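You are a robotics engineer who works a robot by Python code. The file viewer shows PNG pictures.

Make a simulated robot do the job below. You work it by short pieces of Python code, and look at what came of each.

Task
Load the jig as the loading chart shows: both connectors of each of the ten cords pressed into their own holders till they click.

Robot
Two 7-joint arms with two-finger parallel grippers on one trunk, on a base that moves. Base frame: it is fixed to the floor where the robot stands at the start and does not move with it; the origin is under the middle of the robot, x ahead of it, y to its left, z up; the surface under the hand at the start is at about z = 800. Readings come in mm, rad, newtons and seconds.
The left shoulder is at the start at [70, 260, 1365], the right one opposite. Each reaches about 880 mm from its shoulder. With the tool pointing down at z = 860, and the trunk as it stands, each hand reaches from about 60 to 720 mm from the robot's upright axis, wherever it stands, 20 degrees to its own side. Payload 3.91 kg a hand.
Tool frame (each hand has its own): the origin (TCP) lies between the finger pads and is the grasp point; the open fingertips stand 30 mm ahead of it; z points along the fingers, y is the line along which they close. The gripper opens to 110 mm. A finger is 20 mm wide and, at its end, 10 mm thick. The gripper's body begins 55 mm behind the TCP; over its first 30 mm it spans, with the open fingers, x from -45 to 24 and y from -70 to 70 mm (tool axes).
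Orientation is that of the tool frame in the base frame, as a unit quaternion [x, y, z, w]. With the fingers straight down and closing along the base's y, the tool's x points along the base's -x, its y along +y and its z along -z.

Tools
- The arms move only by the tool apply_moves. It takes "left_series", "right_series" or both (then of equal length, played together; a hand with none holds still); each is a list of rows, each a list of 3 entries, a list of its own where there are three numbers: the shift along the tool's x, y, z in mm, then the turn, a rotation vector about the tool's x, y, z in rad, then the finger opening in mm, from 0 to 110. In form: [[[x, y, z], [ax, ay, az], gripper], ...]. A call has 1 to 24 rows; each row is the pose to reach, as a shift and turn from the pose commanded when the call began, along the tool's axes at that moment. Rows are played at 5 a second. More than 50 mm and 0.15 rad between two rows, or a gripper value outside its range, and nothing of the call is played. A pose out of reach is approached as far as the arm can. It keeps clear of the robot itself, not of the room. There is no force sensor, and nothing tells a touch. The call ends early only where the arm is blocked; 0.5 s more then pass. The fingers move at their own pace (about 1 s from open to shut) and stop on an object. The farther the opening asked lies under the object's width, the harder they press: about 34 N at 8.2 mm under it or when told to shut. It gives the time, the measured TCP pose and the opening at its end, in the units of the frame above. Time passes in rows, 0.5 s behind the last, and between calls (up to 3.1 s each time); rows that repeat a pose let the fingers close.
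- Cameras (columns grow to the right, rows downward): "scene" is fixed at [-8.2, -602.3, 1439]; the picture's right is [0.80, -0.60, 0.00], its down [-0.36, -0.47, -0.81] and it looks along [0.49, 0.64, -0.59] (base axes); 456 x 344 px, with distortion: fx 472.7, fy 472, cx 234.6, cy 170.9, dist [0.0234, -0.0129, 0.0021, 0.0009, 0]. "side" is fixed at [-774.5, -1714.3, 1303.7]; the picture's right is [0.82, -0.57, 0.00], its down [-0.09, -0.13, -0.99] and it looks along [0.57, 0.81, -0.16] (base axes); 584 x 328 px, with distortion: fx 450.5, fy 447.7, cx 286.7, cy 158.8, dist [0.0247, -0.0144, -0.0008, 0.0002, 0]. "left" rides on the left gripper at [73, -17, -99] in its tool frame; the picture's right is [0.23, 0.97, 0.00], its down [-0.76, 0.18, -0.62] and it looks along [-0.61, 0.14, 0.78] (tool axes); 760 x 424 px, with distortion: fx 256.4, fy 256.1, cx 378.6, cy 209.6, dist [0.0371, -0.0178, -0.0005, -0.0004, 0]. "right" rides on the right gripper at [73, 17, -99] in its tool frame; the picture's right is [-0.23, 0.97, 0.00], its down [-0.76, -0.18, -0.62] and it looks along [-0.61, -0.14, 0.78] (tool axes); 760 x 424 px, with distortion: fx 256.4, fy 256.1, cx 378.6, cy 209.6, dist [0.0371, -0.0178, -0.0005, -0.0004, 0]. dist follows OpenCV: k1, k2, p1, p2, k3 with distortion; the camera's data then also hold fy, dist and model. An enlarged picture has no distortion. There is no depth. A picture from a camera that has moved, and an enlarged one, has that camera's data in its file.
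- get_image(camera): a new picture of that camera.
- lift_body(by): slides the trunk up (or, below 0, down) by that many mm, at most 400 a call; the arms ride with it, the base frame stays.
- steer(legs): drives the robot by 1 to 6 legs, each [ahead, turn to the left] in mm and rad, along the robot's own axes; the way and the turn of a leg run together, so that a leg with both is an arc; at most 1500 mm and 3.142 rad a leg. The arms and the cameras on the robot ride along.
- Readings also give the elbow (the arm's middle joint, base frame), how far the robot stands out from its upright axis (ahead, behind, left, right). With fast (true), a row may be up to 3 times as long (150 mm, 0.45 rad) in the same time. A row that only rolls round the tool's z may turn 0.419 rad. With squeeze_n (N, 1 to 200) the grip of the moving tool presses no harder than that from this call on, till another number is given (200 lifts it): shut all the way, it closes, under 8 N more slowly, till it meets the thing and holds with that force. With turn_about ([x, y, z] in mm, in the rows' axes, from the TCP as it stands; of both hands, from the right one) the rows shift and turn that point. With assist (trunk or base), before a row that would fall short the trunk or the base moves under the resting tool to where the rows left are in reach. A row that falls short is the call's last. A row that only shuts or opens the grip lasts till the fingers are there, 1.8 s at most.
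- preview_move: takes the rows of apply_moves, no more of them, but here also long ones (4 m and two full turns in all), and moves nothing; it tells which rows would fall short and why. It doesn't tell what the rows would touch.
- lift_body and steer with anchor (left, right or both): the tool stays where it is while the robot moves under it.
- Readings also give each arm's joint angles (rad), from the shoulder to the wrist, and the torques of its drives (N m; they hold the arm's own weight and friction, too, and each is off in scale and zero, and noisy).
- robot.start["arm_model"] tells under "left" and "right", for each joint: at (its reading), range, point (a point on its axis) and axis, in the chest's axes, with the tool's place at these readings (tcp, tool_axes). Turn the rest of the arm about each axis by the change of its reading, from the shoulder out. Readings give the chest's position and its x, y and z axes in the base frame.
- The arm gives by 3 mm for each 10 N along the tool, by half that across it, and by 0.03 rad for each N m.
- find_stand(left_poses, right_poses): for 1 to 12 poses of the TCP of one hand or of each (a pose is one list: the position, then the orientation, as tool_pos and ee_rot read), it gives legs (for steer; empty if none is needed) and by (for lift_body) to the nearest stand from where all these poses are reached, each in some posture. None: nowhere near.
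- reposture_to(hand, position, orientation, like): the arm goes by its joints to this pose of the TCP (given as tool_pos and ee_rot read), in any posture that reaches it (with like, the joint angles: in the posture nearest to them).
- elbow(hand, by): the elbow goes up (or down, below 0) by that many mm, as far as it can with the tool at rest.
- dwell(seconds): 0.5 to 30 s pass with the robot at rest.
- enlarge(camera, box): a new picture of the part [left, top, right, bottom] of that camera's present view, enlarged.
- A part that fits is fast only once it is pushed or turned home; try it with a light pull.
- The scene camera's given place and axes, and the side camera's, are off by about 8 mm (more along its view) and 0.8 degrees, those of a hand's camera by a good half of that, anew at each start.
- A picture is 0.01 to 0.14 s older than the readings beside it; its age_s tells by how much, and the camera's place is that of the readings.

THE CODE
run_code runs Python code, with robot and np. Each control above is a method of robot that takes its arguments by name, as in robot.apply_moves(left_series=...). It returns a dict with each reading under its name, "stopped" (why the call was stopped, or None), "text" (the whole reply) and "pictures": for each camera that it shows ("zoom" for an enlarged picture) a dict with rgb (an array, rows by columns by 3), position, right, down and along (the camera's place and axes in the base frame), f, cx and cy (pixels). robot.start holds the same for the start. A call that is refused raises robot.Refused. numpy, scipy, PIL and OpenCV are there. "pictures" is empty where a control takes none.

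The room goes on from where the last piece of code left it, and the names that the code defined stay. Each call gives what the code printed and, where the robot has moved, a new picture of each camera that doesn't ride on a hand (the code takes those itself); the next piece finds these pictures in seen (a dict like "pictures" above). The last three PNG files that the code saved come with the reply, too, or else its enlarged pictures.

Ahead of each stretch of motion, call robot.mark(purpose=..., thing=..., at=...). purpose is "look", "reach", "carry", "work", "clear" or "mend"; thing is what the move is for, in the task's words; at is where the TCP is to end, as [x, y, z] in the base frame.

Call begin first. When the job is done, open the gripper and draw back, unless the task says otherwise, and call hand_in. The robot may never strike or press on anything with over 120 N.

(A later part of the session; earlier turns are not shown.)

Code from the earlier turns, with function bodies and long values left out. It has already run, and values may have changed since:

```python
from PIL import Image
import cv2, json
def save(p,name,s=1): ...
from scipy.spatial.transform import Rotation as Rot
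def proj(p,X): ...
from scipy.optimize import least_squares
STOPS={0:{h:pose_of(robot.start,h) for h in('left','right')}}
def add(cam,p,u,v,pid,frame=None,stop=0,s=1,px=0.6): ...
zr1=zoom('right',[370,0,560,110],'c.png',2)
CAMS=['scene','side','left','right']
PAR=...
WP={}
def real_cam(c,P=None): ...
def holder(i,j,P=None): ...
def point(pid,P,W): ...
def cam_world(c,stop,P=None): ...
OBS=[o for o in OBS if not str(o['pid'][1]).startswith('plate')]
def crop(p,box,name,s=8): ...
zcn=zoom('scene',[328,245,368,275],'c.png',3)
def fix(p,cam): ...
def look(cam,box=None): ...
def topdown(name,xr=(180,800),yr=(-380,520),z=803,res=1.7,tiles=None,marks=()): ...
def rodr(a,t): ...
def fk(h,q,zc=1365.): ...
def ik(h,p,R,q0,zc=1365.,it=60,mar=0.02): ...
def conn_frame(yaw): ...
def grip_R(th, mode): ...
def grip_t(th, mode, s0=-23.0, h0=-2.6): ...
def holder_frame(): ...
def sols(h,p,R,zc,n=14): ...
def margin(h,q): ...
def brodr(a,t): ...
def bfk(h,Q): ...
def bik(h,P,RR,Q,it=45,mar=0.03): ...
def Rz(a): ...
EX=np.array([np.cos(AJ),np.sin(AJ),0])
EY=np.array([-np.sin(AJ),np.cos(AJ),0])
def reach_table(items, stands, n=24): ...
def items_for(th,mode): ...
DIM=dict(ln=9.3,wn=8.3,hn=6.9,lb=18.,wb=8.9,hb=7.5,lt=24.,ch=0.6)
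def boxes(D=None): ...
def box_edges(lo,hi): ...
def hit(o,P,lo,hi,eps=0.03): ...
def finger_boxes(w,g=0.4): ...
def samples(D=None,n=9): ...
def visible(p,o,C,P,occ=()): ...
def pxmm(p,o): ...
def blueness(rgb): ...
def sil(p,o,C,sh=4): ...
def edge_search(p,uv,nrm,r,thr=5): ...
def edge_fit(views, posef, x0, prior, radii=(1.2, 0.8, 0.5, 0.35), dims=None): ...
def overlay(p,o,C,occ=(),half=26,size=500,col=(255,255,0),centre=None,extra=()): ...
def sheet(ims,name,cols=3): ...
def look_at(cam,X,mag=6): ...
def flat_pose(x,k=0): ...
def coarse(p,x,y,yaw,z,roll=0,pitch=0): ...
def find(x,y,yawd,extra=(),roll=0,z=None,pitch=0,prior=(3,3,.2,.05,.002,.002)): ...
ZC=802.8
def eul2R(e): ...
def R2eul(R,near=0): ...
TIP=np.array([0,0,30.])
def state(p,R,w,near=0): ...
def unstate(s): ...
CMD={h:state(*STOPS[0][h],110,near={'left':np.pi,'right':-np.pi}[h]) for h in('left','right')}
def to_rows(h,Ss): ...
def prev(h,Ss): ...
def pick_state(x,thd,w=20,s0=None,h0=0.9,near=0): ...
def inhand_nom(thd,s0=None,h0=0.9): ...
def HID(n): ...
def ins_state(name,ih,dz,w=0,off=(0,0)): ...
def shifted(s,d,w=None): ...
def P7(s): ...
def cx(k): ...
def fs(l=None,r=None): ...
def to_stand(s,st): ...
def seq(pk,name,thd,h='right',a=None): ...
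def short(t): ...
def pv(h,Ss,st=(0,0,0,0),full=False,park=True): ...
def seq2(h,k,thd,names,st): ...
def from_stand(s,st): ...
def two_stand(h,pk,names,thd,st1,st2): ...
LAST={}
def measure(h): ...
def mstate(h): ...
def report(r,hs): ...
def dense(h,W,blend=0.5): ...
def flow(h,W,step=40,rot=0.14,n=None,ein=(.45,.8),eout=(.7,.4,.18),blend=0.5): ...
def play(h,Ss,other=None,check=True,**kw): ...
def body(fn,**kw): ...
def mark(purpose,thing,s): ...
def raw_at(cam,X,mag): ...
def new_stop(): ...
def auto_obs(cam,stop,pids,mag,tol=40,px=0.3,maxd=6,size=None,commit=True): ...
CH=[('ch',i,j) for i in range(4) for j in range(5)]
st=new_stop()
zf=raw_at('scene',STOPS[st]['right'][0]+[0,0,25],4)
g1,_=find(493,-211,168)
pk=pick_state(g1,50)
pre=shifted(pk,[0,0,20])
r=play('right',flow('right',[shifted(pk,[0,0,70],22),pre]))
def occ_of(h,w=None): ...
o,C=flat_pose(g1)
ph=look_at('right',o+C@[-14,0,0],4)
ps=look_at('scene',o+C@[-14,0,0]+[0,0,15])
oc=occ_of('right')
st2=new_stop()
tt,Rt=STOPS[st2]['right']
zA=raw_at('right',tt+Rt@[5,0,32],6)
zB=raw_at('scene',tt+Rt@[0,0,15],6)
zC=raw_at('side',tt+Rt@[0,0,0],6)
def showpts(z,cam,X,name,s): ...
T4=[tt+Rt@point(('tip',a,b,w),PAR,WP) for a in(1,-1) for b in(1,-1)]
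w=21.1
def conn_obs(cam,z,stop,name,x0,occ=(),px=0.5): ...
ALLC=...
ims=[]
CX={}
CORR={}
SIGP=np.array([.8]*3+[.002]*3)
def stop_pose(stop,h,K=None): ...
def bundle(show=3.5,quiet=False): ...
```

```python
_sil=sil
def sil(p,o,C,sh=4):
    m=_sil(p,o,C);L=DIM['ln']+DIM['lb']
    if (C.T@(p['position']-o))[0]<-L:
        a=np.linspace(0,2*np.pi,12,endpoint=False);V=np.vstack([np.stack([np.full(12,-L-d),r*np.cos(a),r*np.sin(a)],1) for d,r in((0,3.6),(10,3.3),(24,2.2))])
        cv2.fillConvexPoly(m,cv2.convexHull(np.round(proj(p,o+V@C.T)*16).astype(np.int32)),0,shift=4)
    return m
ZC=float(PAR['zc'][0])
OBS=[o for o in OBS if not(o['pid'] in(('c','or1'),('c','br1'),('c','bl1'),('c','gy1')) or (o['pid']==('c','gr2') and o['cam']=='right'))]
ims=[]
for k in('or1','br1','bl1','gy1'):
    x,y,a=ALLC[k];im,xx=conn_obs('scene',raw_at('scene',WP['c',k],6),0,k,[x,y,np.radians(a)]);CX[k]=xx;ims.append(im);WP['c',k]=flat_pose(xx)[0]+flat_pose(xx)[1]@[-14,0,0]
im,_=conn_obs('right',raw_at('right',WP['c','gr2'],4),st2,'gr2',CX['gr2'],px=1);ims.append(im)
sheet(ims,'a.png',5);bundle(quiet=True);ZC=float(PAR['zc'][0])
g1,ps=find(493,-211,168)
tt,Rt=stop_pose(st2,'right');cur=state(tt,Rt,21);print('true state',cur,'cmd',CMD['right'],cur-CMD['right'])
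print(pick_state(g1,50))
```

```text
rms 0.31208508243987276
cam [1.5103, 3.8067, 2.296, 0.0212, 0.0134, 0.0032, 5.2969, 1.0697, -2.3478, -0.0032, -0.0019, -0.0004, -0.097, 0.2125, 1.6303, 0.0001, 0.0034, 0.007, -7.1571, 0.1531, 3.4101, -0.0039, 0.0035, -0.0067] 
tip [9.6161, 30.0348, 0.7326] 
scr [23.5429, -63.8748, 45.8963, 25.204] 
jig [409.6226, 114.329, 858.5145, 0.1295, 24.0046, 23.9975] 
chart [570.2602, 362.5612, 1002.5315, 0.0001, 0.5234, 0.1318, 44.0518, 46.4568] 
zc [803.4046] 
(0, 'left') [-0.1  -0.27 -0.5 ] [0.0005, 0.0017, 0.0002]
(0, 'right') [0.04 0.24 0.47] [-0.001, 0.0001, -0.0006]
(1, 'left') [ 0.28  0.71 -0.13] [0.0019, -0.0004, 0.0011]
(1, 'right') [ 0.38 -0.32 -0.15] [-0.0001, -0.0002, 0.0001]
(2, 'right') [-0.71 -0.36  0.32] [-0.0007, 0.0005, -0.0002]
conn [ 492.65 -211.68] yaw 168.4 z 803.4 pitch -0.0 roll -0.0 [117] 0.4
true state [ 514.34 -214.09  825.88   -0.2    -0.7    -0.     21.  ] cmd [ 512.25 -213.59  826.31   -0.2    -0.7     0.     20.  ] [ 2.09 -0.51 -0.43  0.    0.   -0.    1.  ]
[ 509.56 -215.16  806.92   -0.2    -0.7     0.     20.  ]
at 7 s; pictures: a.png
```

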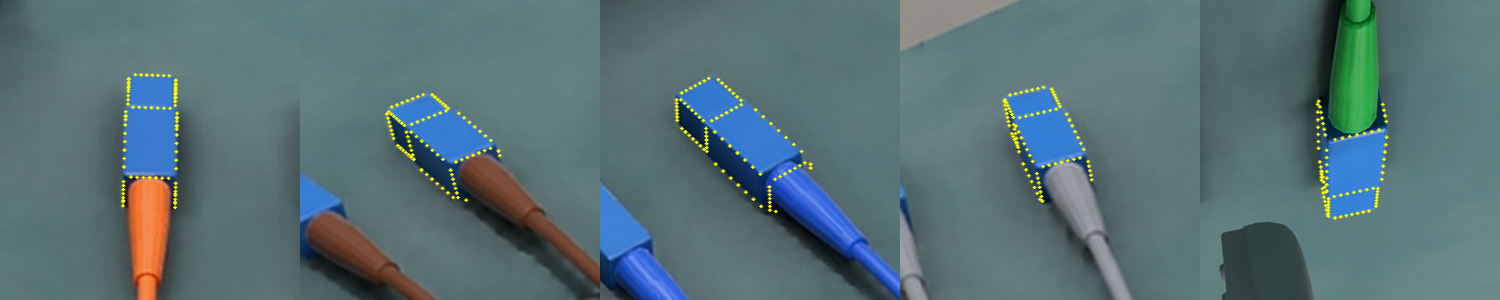

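```python
def descend_close(h,pk,err,wopen=17):
    tgt=np.array(pk,float);tgt[:6]-=err[:6];tgt[6]=wopen;a=CMD[h]
    Ss=[]
    for t,u in((.3,.55),(.68,.92),(.92,1),(1,1)):
        s=a+(tgt-a)*u;s[2]=a[2]+(tgt[2]-a[2])*t;Ss.append(s)
    Ss.append(shifted(tgt,0,0));return play(h,Ss)
pk=pick_state(g1,50);mark('reach','green cord, first connector',pk)
r=descend_close('right',pk,cur-CMD['right'])
print(mstate('right')-pk, r['right_joint torques'])
o,C=flat_pose(g1);oc=occ_of('right')
ph=look_at('right',o+C@[-14,0,0],6);ps=look_at('scene',o+C@[-14,0,0]);pd=look_at('side',o+C@[-14,0,0])
sheet([overlay(ph,o,C,oc,half=18,size=700),overlay(ps,o,C,oc,half=26,size=700)],'a.png');sheet([overlay(pd,o,C,oc,half=30,size=700)],'b.png')
```

```text
t=8.4 right tip [ 509.91 -215.11  805.51] err [ 2.45 -0.46 -1.84] [0.0017, -0.0035, 0.0007] w 7.8 q [ 1.18  0.28 -2.56  0.6  -0.94  1.14 -0.63] chest 1367.0
[  0.36   0.05  -1.41   0.    -0.01   0.   -12.2 ] [24.08, 3.65, 2.62, -1.64, -0.53, 0.61, 0.03]
at 8 s; pictures: scene, side, a.png, b.png
```

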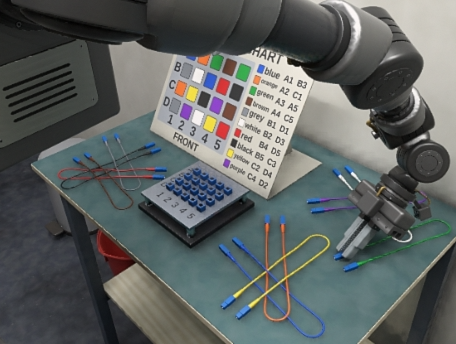

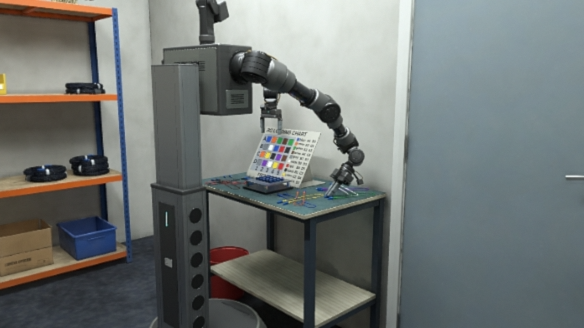

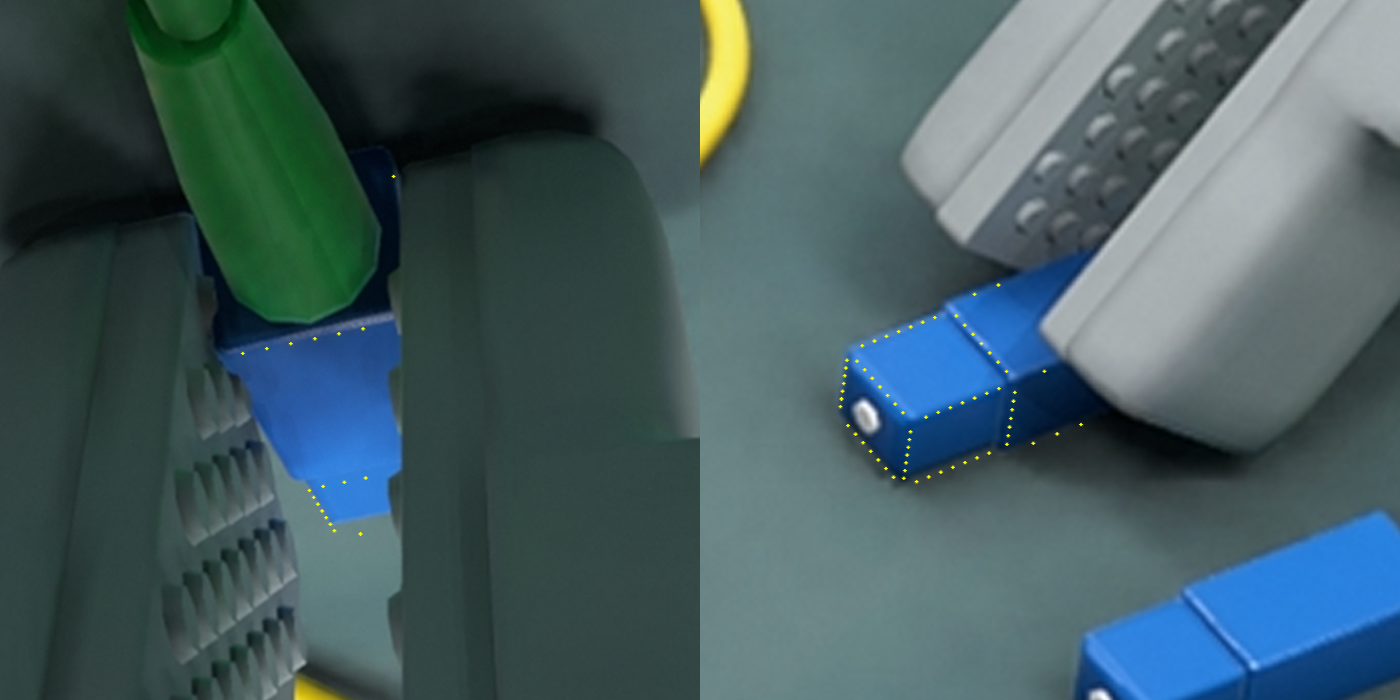

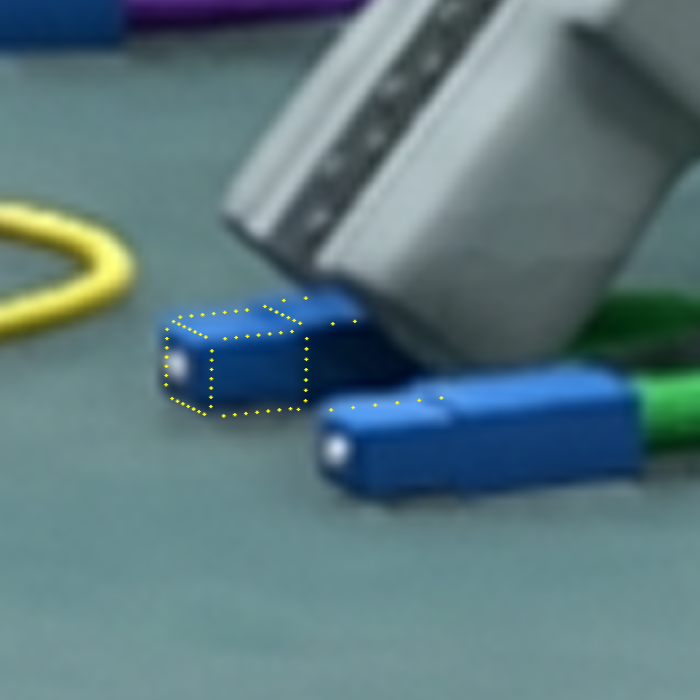

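```python
def apply_ih(ih,d):
    o,C=ih;c=np.array([-20,0,0.]);Rn=C@Rot.from_rotvec(d[3:6]).as_matrix();return o+C@c+C@d[:3]-Rn@c,Rn
def apply_tool(t,R,d):
    c=t+R@TIP;Rn=Rot.from_rotvec(d[3:6]).as_matrix()@R;return c+d[:3]-Rn@TIP,Rn
def compose(t,R,ih): return t+R@ih[0],R@ih[1]
def fit_on_table(h,thd,xflat,show='a.png',use_scene=True):
    t,R=measure(h);oc=[(t,R,finger_boxes(LAST[h+'_gripper_width']+1))];o,C=flat_pose(xflat)
    ph=look_at(h,o+C@[-14,0,0],6);ps=look_at('scene',o+C@[-14,0,0])
    ih0=(R.T@(o-t),R.T@C);y0=(ih0[0]+ih0[1]@[-20,0,0])[1]
    # hand picture first: connector in the tool frame
    def pf(x,k): return compose(t,R,apply_ih(ih0,x))
    x,sd,n,m=edge_fit([(ph,oc)],pf,np.array([0,-y0*np.sign(ih0[1][1,1]),0,0,0,0]),np.array([.8,.4,.8,.01,.015,.01]),radii=(1.5,1,.6,.35,.25))
    ih=apply_ih(ih0,x);print('in hand d',x[:3],np.round(x[3:],3).tolist(),'sd',sd[:3],n,round(m,2));show_ih(ih)
    sheet([overlay(ph,*compose(t,R,ih),oc,half=18,size=600),overlay(ps,o,C,oc,half=26,size=600)],show);return ih
def show_ih(ih):
    o,C=ih;c=C.T@(np.array([10,0,30.])-o);print(' slant %.2f deg, finger corner s %.2f h %.2f, nose y %.2f, yaw %.2f roll %.2f'%(np.degrees(np.arctan2(-C[0,0],C[2,0])),c[0],c[2]+DIM['hb']/2,o[1],np.degrees(C[1,0]),np.degrees(C[1,2])))
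IH=fit_on_table('right',50,g1);show_ih(inhand_nom(50))
hd=0.25;st2_=(-170*np.cos(hd),-170*np.sin(hd),0,0)
up=shifted(CMD['right'],[0,0,70]);hov=ins_state('A3',IH,6)
print(hov,pv('right',[up,to_stand(hov+[0,0,40,0,0,0,0],st2_),to_stand(hov,st2_),to_stand(shifted(hov,[0,0,-22]),st2_)],park=False))
```

```text
in hand d [-0.03  0.04 -0.54] [-0.004, 0.013, -0.018] sd [0.73 0.12 0.29] [34] 0.46
 slant 48.92 deg, finger corner s -25.14 h -0.08, nose y -0.24, yaw -1.15 roll 0.12
 slant 50.00 deg, finger corner s -24.92 h 0.90, nose y 0.00, yaw -0.00 roll 0.00
[413.14  66.51 882.12   0.13   0.85  -0.02   0.  ] ok
at 8 s; pictures: scene, side, a.png
```

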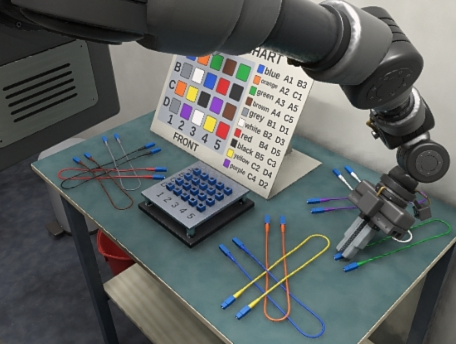

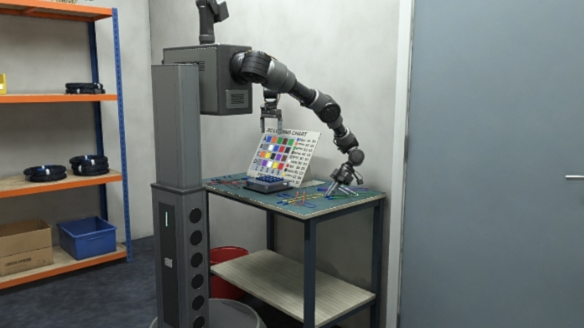

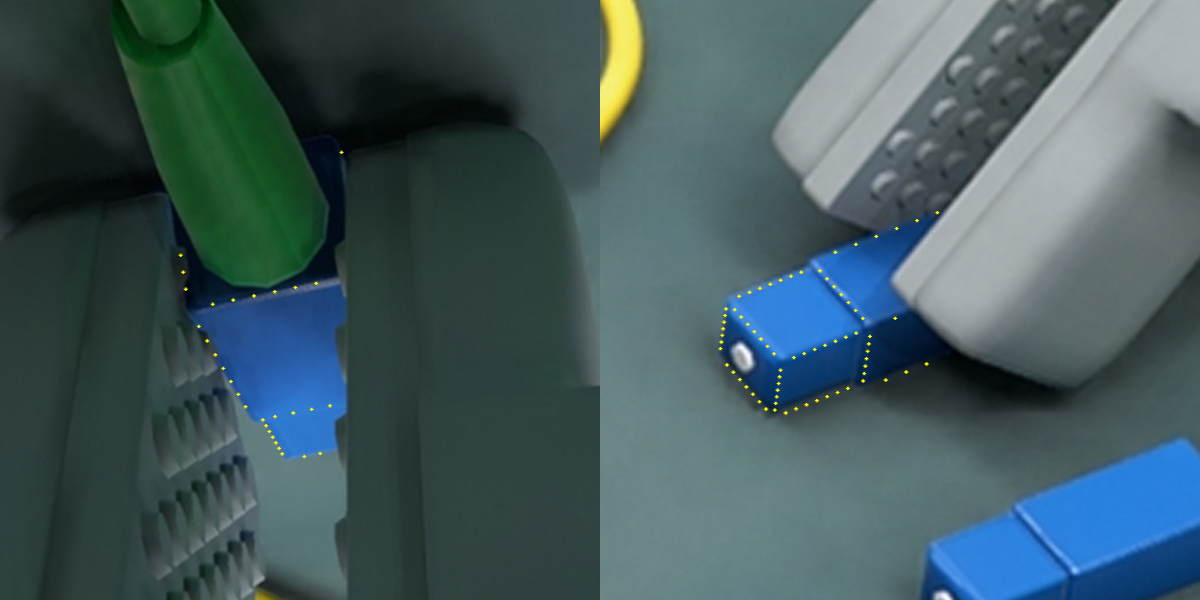

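```python
def ih_from(thd,s,h): return inhand_nom(thd,s,h)
IH=ih_from(49.3,-25.1,0.0)
hov=ins_state('A3',IH,5)
mark('carry','green cord, first connector',hov)
a=CMD['right']
Ss=flow('right',[shifted(a,[0,0,35]),np.array([535,-140,905,0.05,0.15,0,0])],eout=(.7,.35))
r=play('right',Ss)
r=body(robot.steer,legs=[[-170,0]]);print(CMD['right'])
save(look('scene',[130,110,456,343]),'a.png',3);save(look('side',[230,100,400,225]),'b.png',2.5)
```

```text
t=10.5 right tip [ 536.53 -140.53  904.34] err [ 1.53 -0.53 -0.66] [-0.0035, -0.0008, 0.0036] w 7.8 q [ 1.43  0.64 -2.    1.85 -1.07 -0.39 -0.2 ] chest 1366.1
base [-162.0, -41.2, 0.25] chest [-163.5, -41.8, 1365.0] None
[ 374.87 -181.2   906.15    0.05    0.15    0.      0.  ]
at 16 s; pictures: scene, side, a.png, b.png
```

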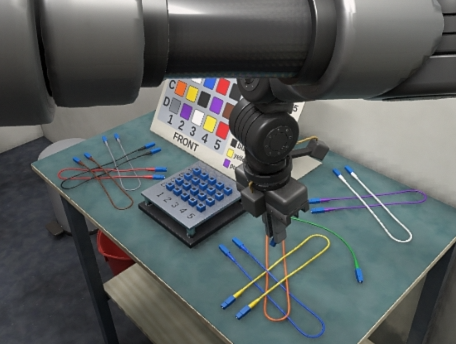

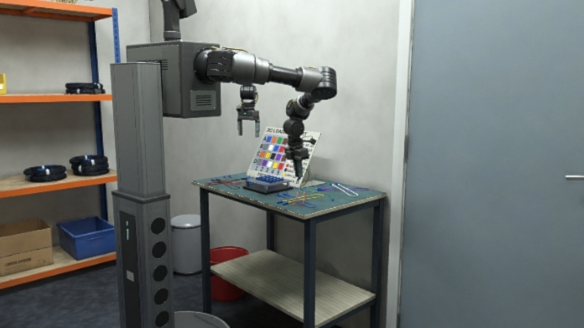

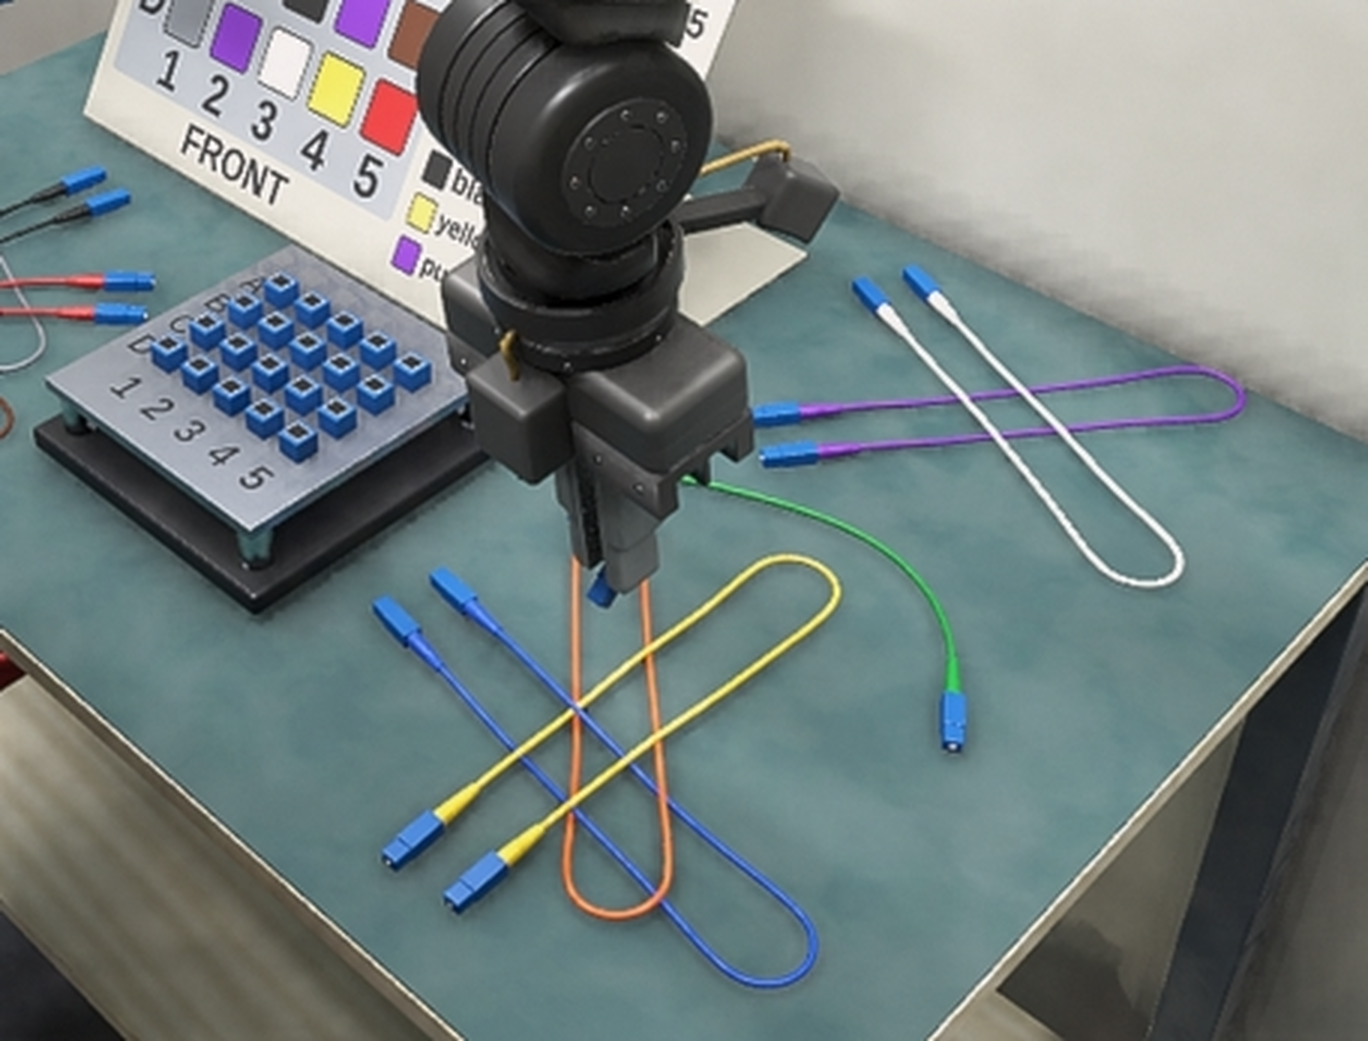

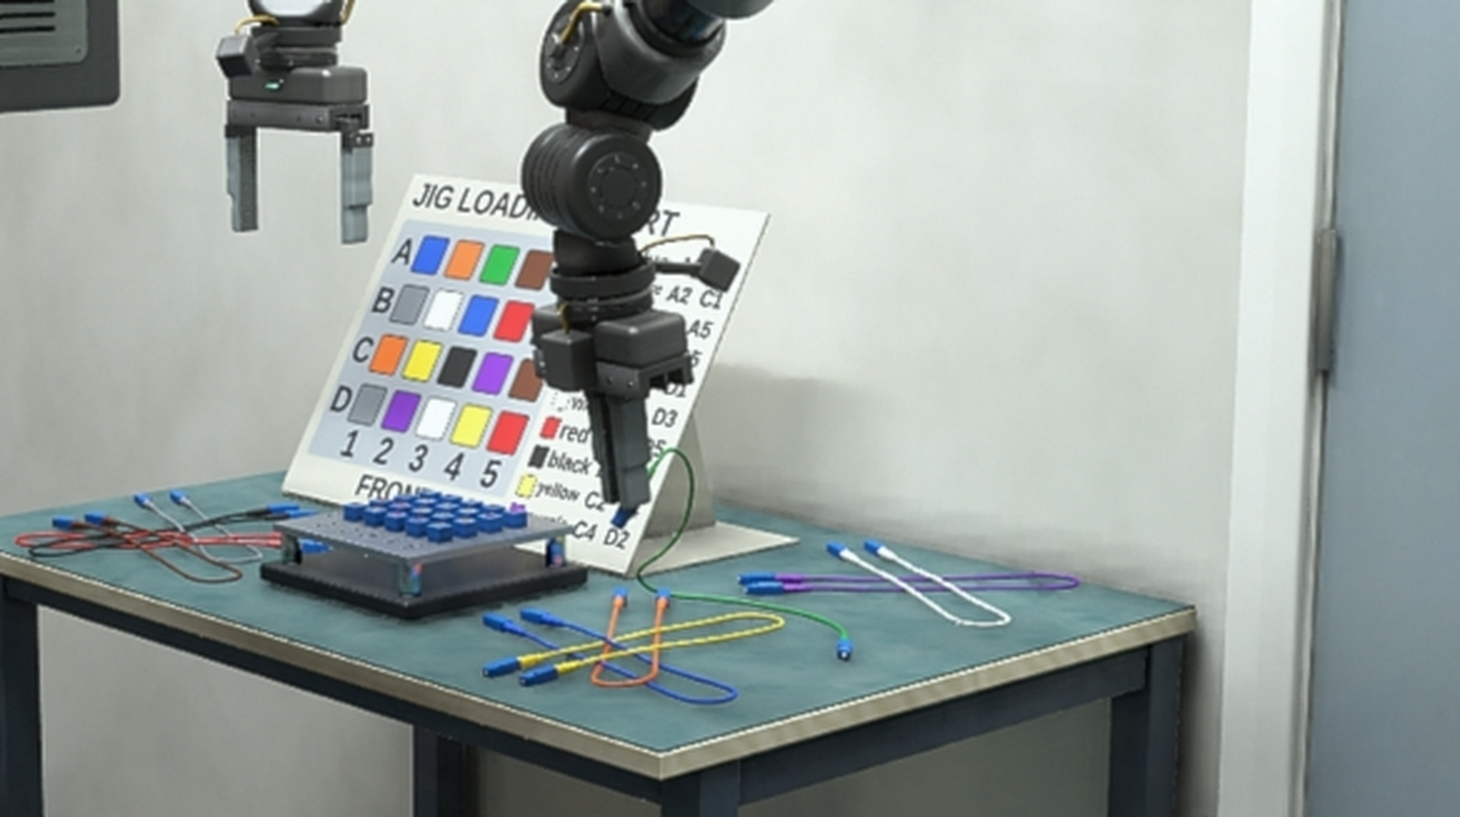

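```python
hov=ins_state('A3',IH,5)
mark('carry','green cord, first connector',hov)
Ss=flow('right',[hov+[-12,-8,32,0,0,0,0],hov]);print(len(Ss))
r=play('right',Ss);print(r['right_elbow'])
t,R=measure('right');oc=occ_of('right',8.8);o,C=compose(t,R,IH);HC=[holder(i,j) for i in range(4) for j in range(5)]
ph=look_at('right',o+C@[-8,0,0],6);ps=look_at('scene',o);pd=look_at('side',o)
sheet([overlay(ph,o,C,oc,half=20,size=750,extra=[HC]),overlay(ps,o,C,oc,half=32,size=750,extra=[HC])],'a.png');save(look('right'),'b.png',2)
save(look('side',[230,100,400,225]),'c.png',2.5)
```

```text
10
t=18.1 right tip [414.99  65.97 880.56] err [ 1.87 -0.42 -0.48] [-0.0024, -0.0021, 0.0017] w 7.8 q [ 1.25 -0.08 -2.15  1.39 -1.05 -1.08  0.1 ] chest 1368.1
[297.2, -133.2, 1234.1]
at 19 s; pictures: scene, side, a.png, b.png, c.png
```

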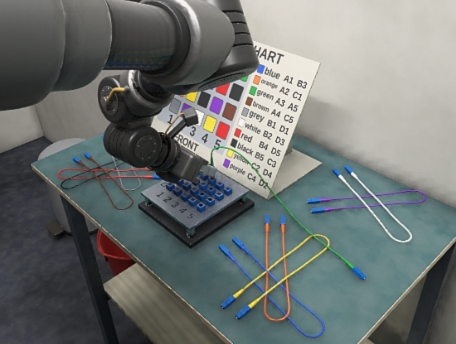

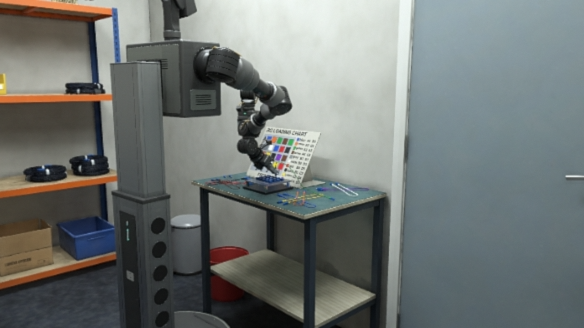

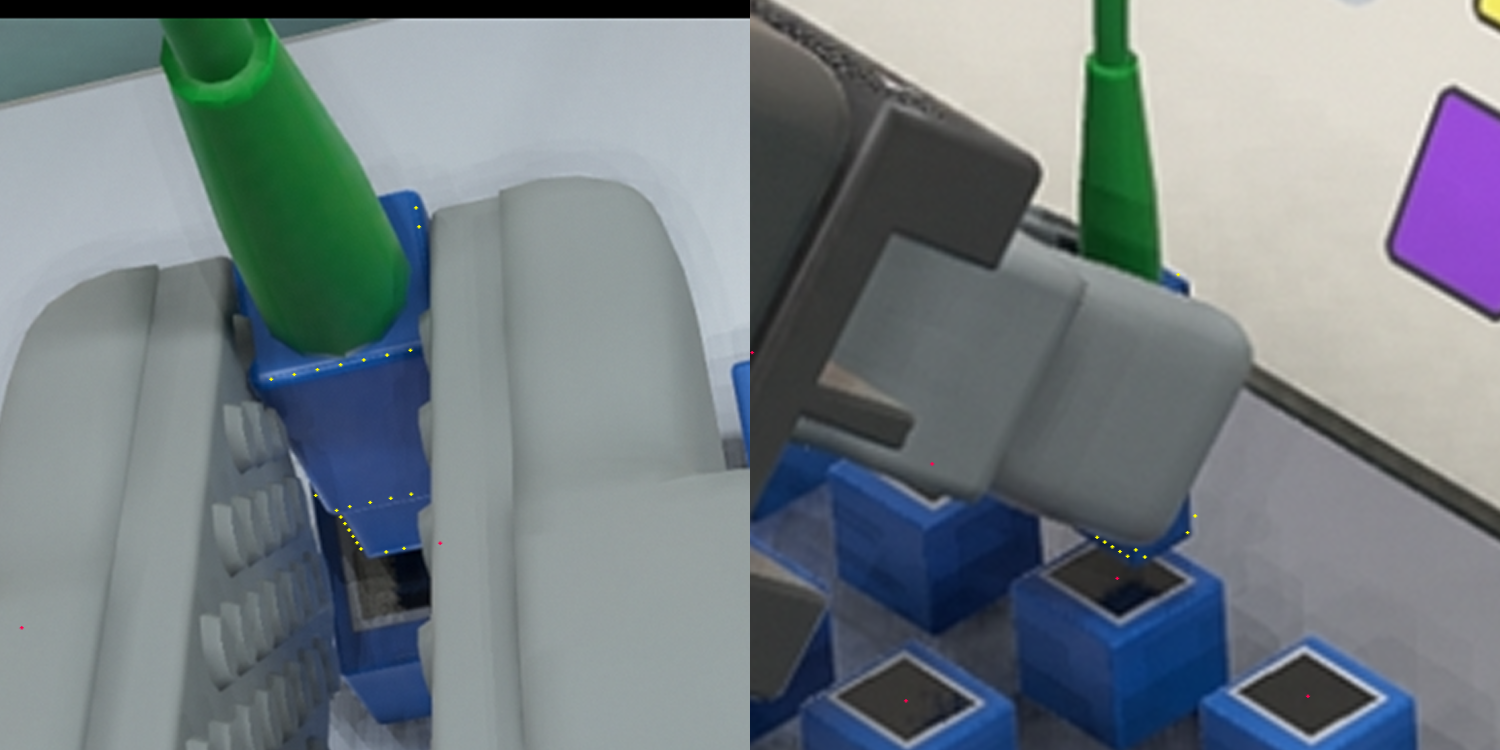

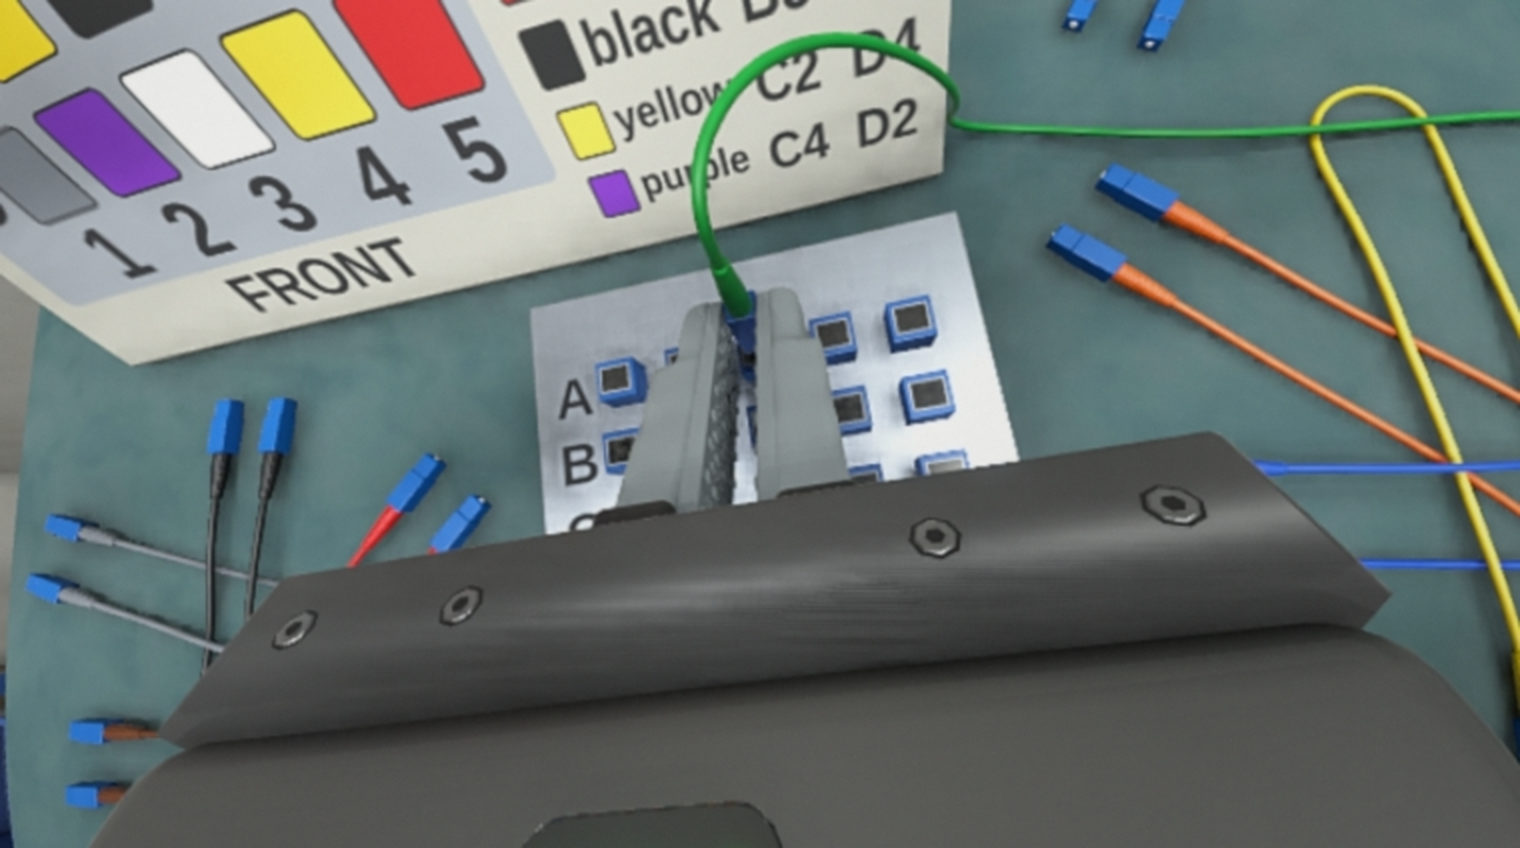

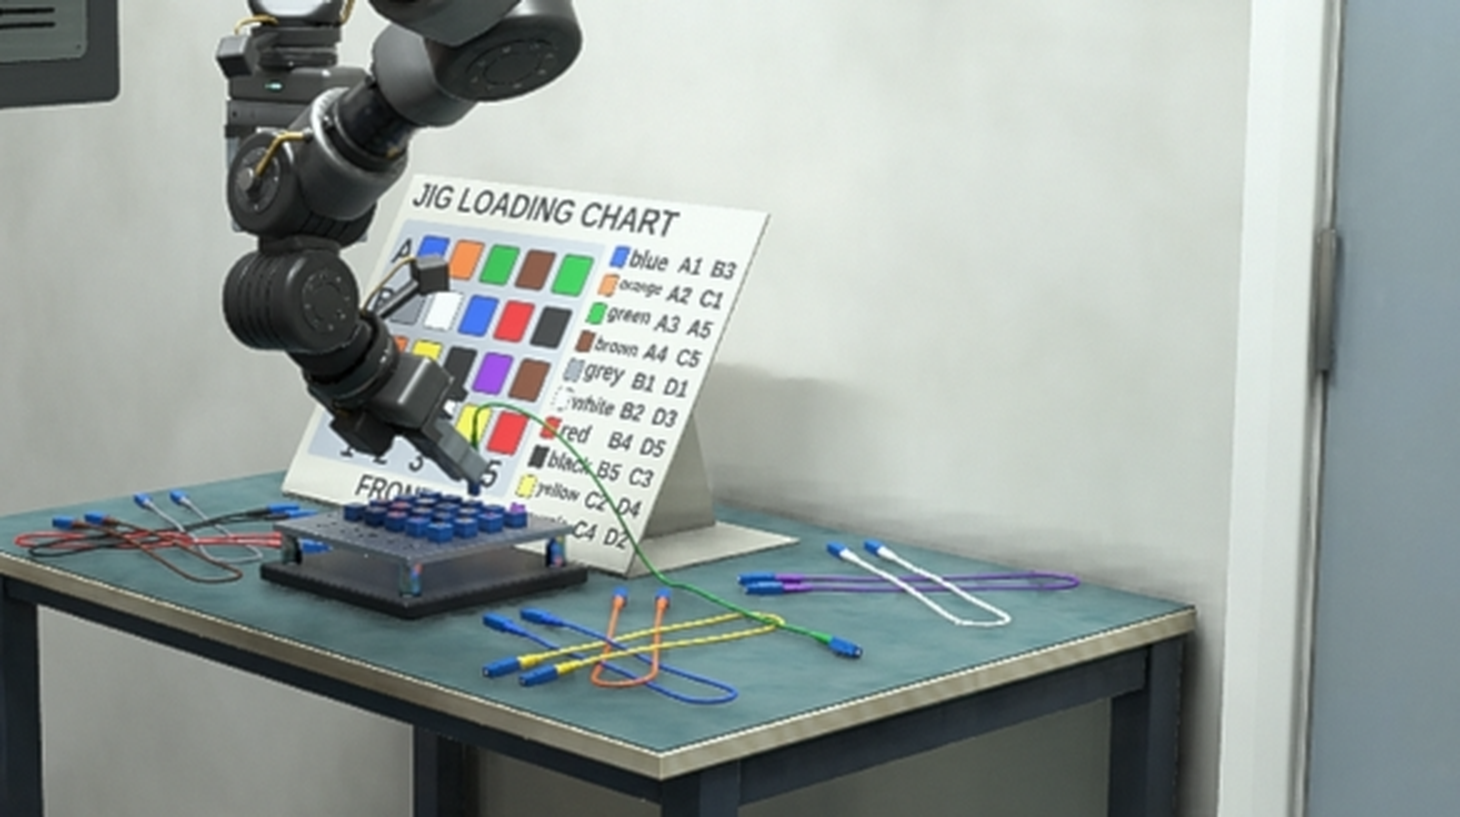

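```python
DIM.update(r0=3.55,r1=3.2,r2=2.2,lm=10.)
def model_pts(cam,D=None,n=9):
    D=D or DIM;P,T,ID=samples(D,n);L=D['ln']+D['lb'];P=list(P);T=list(T)
    ang=np.arctan2(cam[2],cam[1]);rho=np.hypot(cam[1],cam[2])
    for (d0,ra,d1,rb) in((0,D['r0'],D['lm'],D['r1']),(D['lm'],D['r1'],D['lt'],D['r2'])):
        k=(ra-rb)/(d1-d0);rc=ra+k*(cam[0]+L+d0);da=np.arccos(np.clip(rc/rho,-1,1))
        for sg in(1,-1):
            e=np.array([0,np.cos(ang+sg*da),np.sin(ang+sg*da)]);a=np.array([-L-d0,0,0])+ra*e;b=np.array([-L-d1,0,0])+rb*e
            for t in np.linspace(.15,.85,6): P.append(a+(b-a)*t);T.append((b-a)/np.linalg.norm(b-a))
    for da in np.radians([-80,-60,-40,-20,0,20,40,60,80]):
        a=ang+da;P.append([-L-D['lt'],D['r2']*np.cos(a),D['r2']*np.sin(a)]);T.append([0,-np.sin(a),np.cos(a)])
    return np.array(P),np.array(T)
NB=len(samples()[0])
def vis2(p,o,C,P,occ):
    v=visible(p,o,C,P,occ);W=o+P[NB:]@C.T;vb=np.ones(len(W),bool);cam=C.T@(p['position']-o)
    for lo,hi in boxes(): vb&=~hit(cam,P[NB:],lo,hi)
    for (t,R,bs) in occ:
        for lo,hi in bs: vb&=~hit(R.T@(p['position']-t),(W-t)@R,lo,hi)
    uv=proj(p,W);H,Wd=p['rgb'].shape[:2];v[NB:]=vb&(uv[:,0]>3)&(uv[:,0]<Wd-4)&(uv[:,1]>3)&(uv[:,1]<H-4);return v
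def edge_fit(views,posef,x0,prior,radii=(1.2,0.8,0.5,0.35),dims=None,xc=None,wts=None):
    x=np.array(x0,float);x0=x.copy() if xc is None else np.array(xc,float)
    def Dof(x): return DIM if not dims else {**DIM,**{k:DIM[k]+x[len(x)-len(dims)+i] for i,k in enumerate(dims)}}
    for rr in radii:
        M=[]
        for k,(p,occ) in enumerate(views):
            o,C=posef(x,k);cam=C.T@(p['position']-o);P,T=model_pts(cam,Dof(x));v=vis2(p,o,C,model_pts(cam)[0],occ)
            if v.sum()==0: continue
            uv=proj(p,o+P[v]@C.T);tg=proj(p,o+(P[v]+0.1*T[v])@C.T)-uv;tg/=np.linalg.norm(tg,axis=1)[:,None];nrm=np.stack([-tg[:,1],tg[:,0]],1)
            sc=pxmm(p,o);off,ok,g=edge_search(p,uv,nrm,max(rr*sc,1.5),thr=3.5)
            if ok.sum(): M.append((k,np.where(v)[0][ok],(uv+off[:,None]*nrm)[ok],nrm[ok],np.minimum(g[ok]/12,1)/(0.08*sc+0.35)*(1 if wts is None else wts[k]),cam,P))
        def res(x):
            r=[]
            for k,idx,tgt,nrm,w,cam,P in M:
                if dims: P=model_pts(cam,Dof(x))[0]
                o,C=posef(x,k);r.append(((proj(views[k][0],o+P[idx]@C.T)-tgt)*nrm).sum(1)*w)
            return np.concatenate(r+[(x-x0)/prior])
        s=least_squares(res,x,loss='soft_l1',f_scale=0.7,x_scale=prior);x=s.x
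    sd=np.sqrt(np.diag(np.linalg.pinv(s.jac.T@s.jac)))
    return x,sd,[len(m[1]) for m in M],float(np.median(abs(s.fun)))
def overlay(p,o,C,occ=(),half=26,size=500,col=(255,255,0),centre=None,extra=()):
    c=proj(p,o+C@np.array([-16,0,0]) if centre is None else centre)[0];s=size/(2*half*pxmm(p,o))
    A=np.array([[s,0,size/2-c[0]*s],[0,s,size/2-c[1]*s]]);im=cv2.warpAffine(p['rgb'],A,(size,size),flags=cv2.INTER_CUBIC)
    P=model_pts(C.T@(p['position']-o))[0];v=vis2(p,o,C,P,occ)
    if v.any():
        for u in proj(p,o+P[v]@C.T)@A[:,:2].T+A[:,2]: cv2.circle(im,(int(u[0]*16),int(u[1]*16)),17,col,-1,cv2.LINE_AA,4)
    for X in extra:
        if len(X):
            for u in proj(p,X)@A[:,:2].T+A[:,2]: cv2.circle(im,(int(u[0]*16),int(u[1]*16)),17,(255,0,80),-1,cv2.LINE_AA,4)
    return im
def repose(p,h,t,R):
    q=dict(p);tc,Rc=real_cam(h);M=R@Rc;q['position']=t+R@tc;q['right'],q['down'],q['along']=M[:,0],M[:,1],M[:,2];return q
# connector sizes from the close pictures of the previous stop, and from the orange pair now
dn=['ln','wn','hn','lb','wb','hb','lt','r0','r1','r2']
pA=repose(zA,'right',*stop_pose(st2,'right'));pB=fix(zB,'scene');oc2=[(*stop_pose(st2,'right'),finger_boxes(21))]
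r1=edge_fit([(pA,oc2),(pB,oc2),(fix(zcn,'scene'),()),(repose(zr1,'right',*stop_pose(0,'right')),())],lambda x,k:flat_pose(x[:6]+np.r_[x[6]*(k==3),x[7]*(k==3),0,0,0,0]),list(g1)+[0]*12,np.array([3,3,.2,1,.01,.002,1,1]+[.4]*10),dims=dn)
print({k:round(DIM[k]+d,2) for k,d in zip(dn,r1[0][8:])},r1[1][8:],r1[2:],r1[0][:8])
DIM.update({k:DIM[k]+d for k,d in zip(dn,r1[0][8:])})
sheet([overlay(pA,*flat_pose(r1[0]),oc2,half=14,size=750),overlay(fix(zcn,'scene'),*flat_pose(r1[0]),half=28,size=750,centre=flat_pose(r1[0])[0]+flat_pose(r1[0])[1]@[-26,0,0])],'a.png')
```

```text
{'ln': np.float64(8.95), 'wn': np.float64(7.98), 'hn': np.float64(6.24), 'lb': np.float64(17.71), 'wb': np.float64(8.72), 'hb': np.float64(7.57), 'lt': np.float64(23.39), 'r0': np.float64(3.6), 'r1': np.float64(3.23), 'r2': np.float64(1.91)} [0.05 0.04 0.09 0.06 0.03 0.07 0.18 0.06 0.06 0.09] ([101, 136, 145, 152], 0.4514032063856418) [ 492.88 -211.59    2.93  803.52   -0.     -0.      0.06   -0.  ]
at 19 s; pictures: a.png
```

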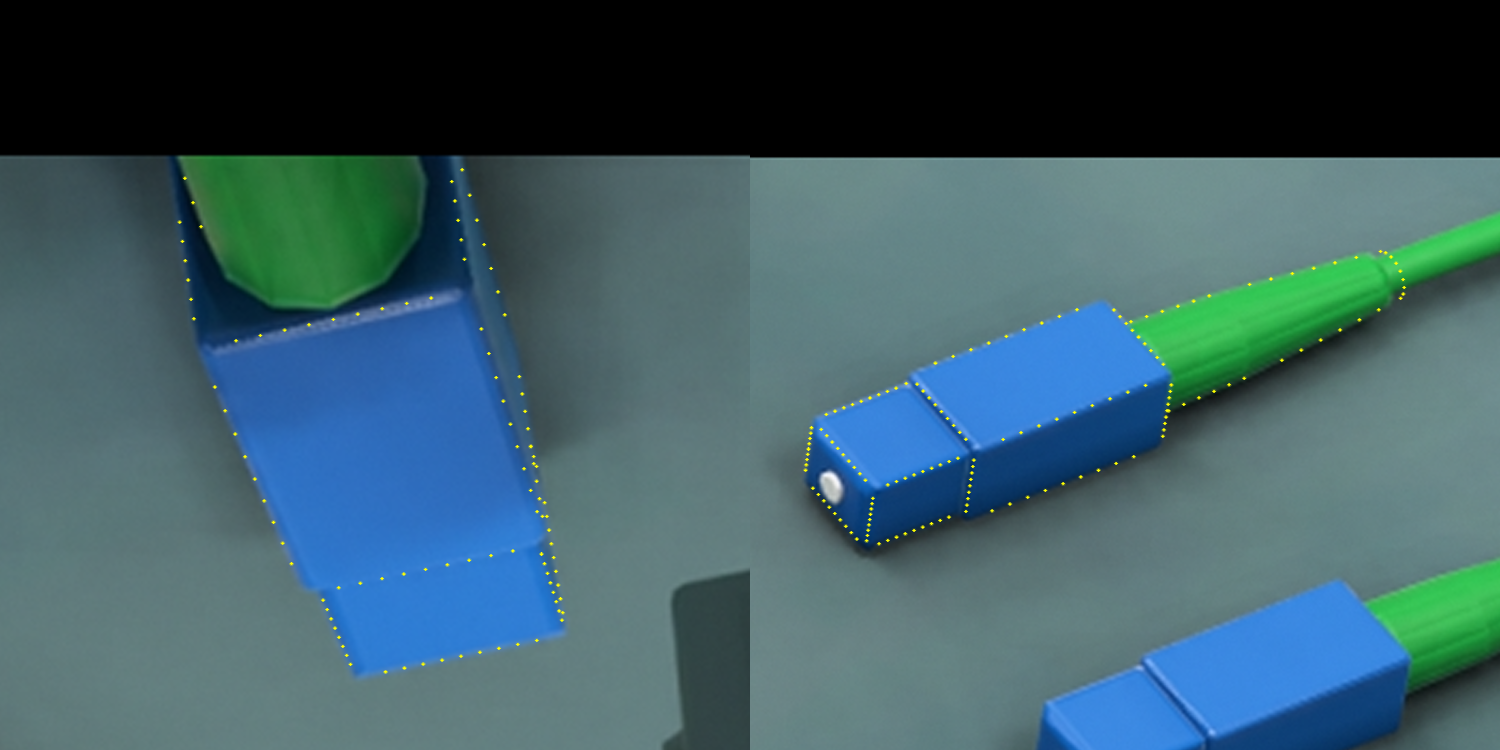

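```python
DIM.update(lt=22.1,r2=2.15,hn=6.4,ln=9.05,lb=17.8)
FILLED={}
def mouth_pts(n=4):
    a=PAR['jig'][3];ex=np.array([np.cos(a),np.sin(a),0]);ey=np.array([-np.sin(a),np.cos(a),0]);P=[];T=[];ID=[]
    for i in range(4):
        for j in range(5):
            if 'ABCD'[i]+str(j+1) in FILLED: continue
            c=holder(i,j)
            for t in np.linspace(-.7,.7,n):
                for s in(1,-1):
                    P+=[c+s*4.22*ex+t*4.95*ey,c+s*4.95*ey+t*4.22*ex];T+=[ey,ex];ID+=[i*5+j]*2
    return np.array(P).reshape(-1,3),np.array(T).reshape(-1,3),np.array(ID)
def ridge_search(p,uv,nrm,r,sc):
    if 'wh' not in p: p['wh']=cv2.GaussianBlur(p['rgb'].astype(np.float32)[...,0],(0,0),max(0.5,0.12*sc))
    hw=max(0.75*sc,1.6);s=np.arange(-r,r+.01,0.25);tg=np.stack([nrm[:,1],-nrm[:,0]],1)
    def prof(o):
        v=0
        for k in(-1,0,1):
            XY=(uv[:,None]+k*tg[:,None]+(s+o)[None,:,None]*nrm[:,None]).astype(np.float32);v=v+cv2.remap(p['wh'],XY[...,0],XY[...,1],cv2.INTER_CUBIC)/3
        return v
    c,a,b=prof(0),prof(-hw),prof(hw);g=c-0.5*(a+b);good=c-np.maximum(a,b)
    k=np.clip((g*np.exp(-0.5*(s/(1.0*r))**2)).argmax(1),1,len(s)-2);i=np.arange(len(uv))
    for _ in range(4): k=np.clip(k+np.where(g[i,k+1]>g[i,k],1,np.where(g[i,k-1]>g[i,k],-1,0)),1,len(s)-2)
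    A,B,Cc=g[i,k-1],g[i,k],g[i,k+1];return s[k]+0.25*np.clip((A-Cc)/(2*np.minimum(A-2*B+Cc,-1e-6)),-1,1),good[i,k]>22
def free_of(p,W,occ):
    v=np.ones(len(W),bool)
    for (t,R,bs) in occ:
        for lo,hi in bs: v&=~hit(R.T@(p['position']-t),(W-t)@R,lo,hi)
    uv=proj(p,W);H,Wd=p['rgb'].shape[:2];return v&(uv[:,0]>4)&(uv[:,0]<Wd-5)&(uv[:,1]>4)&(uv[:,1]<H-5)
CB=[(np.array([-27,-4.9,-4.2]),np.array([0,4.9,4.2])),(np.array([-50,-3.6,-3.6]),np.array([-27,3.6,3.6]))]
def filled_occ(): return [(holder(*HID(n))-[0,0,9],holder_frame(),CB) for n in FILLED]
def jig_fit(picf,npic,x0,prior,occf,radii=(2.2,1.2,.7,.5),xc=None):
    P,T,ID=mouth_pts();x=np.array(x0,float);xc=np.zeros(len(x)) if xc is None else xc
    for rr in radii:
        M=[]
        for k in range(npic):
            p=picf(x,k);v=free_of(p,P,occf(x))
            if not v.any(): continue
            uv=proj(p,P[v]);tg=proj(p,P[v]+.1*T[v])-uv;tg/=np.linalg.norm(tg,axis=1)[:,None];nrm=np.stack([-tg[:,1],tg[:,0]],1);sc=pxmm(p,P[v].mean(0))
            off,ok=ridge_search(p,uv,nrm,max(rr*sc,1.5),sc)
            if ok.any(): M.append((k,P[v][ok],(uv+off[:,None]*nrm)[ok],nrm[ok],1/(0.06*sc+0.25)))
        def res(x): return np.concatenate([((proj(picf(x,k),W)-tgt)*nrm).sum(1)*w for k,W,tgt,nrm,w in M]+[(x-xc)/prior])
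        s=least_squares(res,x,loss='cauchy',f_scale=1.0,x_scale=prior);x=s.x
    return x,[len(m[1]) for m in M],float(np.median(abs(s.fun))),np.vstack([m[1] for m in M]) if M else np.zeros((0,3))
def jig_shift(cam,X,occ):
    p=look_at(cam,X,6)
    def pf(x,k): q=dict(p);q['position']=p['position']+x[0]*p['right']+x[1]*p['down'];return q
    x,n,m,_=jig_fit(pf,1,[0,0],np.array([1.,1.]),lambda x:occ+filled_occ());return pf(x,0),x,n,m
def hover_fit(h,name,ih,name_png='a.png',pri=(1.0,.08,.7,.004,.025,.004),side=False):
    t0,R0_=measure(h);H=holder(*HID(name));w=8.8
    zs=[raw_at(h,H-12*EX+(24*EY*(HID(name)[1]-2))*0.6,2.6),raw_at(h,compose(t0,R0_,ih)[0]+[0,0,22],5.2)]
    def tool(x): return apply_tool(t0,R0_,x)
    def occf(x): t,R=tool(x);return [(t,R,finger_boxes(w,1.0)),(*compose(t,R,ih),CB)]+filled_occ()
    best=None
    for d in([0,0,0],[1.5,0,0],[-1.5,0,0],[0,1.5,0],[0,-1.5,0]):
        r=jig_fit(lambda x,k:repose(zs[k],h,*tool(x)),2,list(d)+[0,0,0],np.array([1.2,1.2,.8,.003,.003,.003]),occf)
        if best is None or sum(r[1])/(r[2]+.3)>sum(best[1])/(best[2]+.3): best=r
    x,n,m,used=best;t,R=tool(x);print('tool corr',x[:3],np.round(x[3:],4).tolist(),n,round(m,2))
    oc=[(t,R,finger_boxes(w,0.3))];ph=repose(zs[1],h,t,R)
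    ps,sh,ns,ms=jig_shift('scene',H+[0,0,20],[(t,R,finger_boxes(w,1.0))]);print('scene shift',sh,ns,round(ms,2))
    views=[(ph,oc),(ps,oc+filled_occ())]
    pd=look_at('side',H+[0,0,20])
    x,sd,n,m=edge_fit(views,lambda x,k:compose(t,R,apply_ih(ih,x)),np.zeros(6),np.array(pri),radii=(1.2,.8,.5,.35,.25),wts=[1,.7])
    ih=apply_ih(ih,x);print('in hand d',x[:3],np.round(x[3:],3).tolist(),'sd',sd[:3],round(sd[4],3),n,round(m,2));show_ih(ih)
    o,C=compose(t,R,ih);d=o-H;e=Rot.from_matrix(C@holder_frame().T).as_rotvec()
    print('nose from',name,'ahead %.2f left %.2f up %.2f | tilt about ahead %.3f left %.3f up %.3f'%(d@EX,d@EY,d[2],e@EX,e@EY,e[2]))
    Pm=mouth_pts()[0]
    sheet([overlay(ph,o,C,oc,half=19,size=750,extra=[Pm[free_of(ph,Pm,occf(best[0]))]],centre=o+[0,0,20]),overlay(ps,o,C,oc,half=34,size=750,extra=[Pm[free_of(ps,Pm,occf(best[0]))]],centre=o+[0,0,18])],name_png)
    pw=repose(zs[0],h,t,R);sheet([overlay(pw,o,C,oc,half=70,size=750,extra=[used],centre=holder(HID(name)[0],2)),overlay(pd,o,C,oc,half=40,size=750,centre=o+[0,0,15])],'b.png')
    return ih,state(t,R,0,CMD[h][3])
AJ=PAR['jig'][3];EX=np.array([np.cos(AJ),np.sin(AJ),0]);EY=np.array([-np.sin(AJ),np.cos(AJ),0])
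IH2,cur=hover_fit('right','A3',IH);print(cur-CMD['right'])
```

```text
tool corr [-0.46 -0.3  -0.1 ] [0.0008, -0.0018, -0.0012] [68, 29] 0.44
scene shift [ 0.06 -0.01] [160] 0.29
in hand d [ 0.47 -0.05 -0.16] [-0.0, -0.017, -0.004] sd [0.15 0.04 0.07] 0.002 [62, 40] 0.38
 slant 50.28 deg, finger corner s -25.63 h 0.24, nose y -0.12, yaw -0.21 roll 0.02
nose from A3 ahead 1.13 left -0.80 up 4.06 | tilt about ahead 0.006 left 0.017 up -0.004
[ 1.43 -0.77 -0.48 -0.   -0.    0.    0.  ]
at 19 s; pictures: a.png, b.png
```

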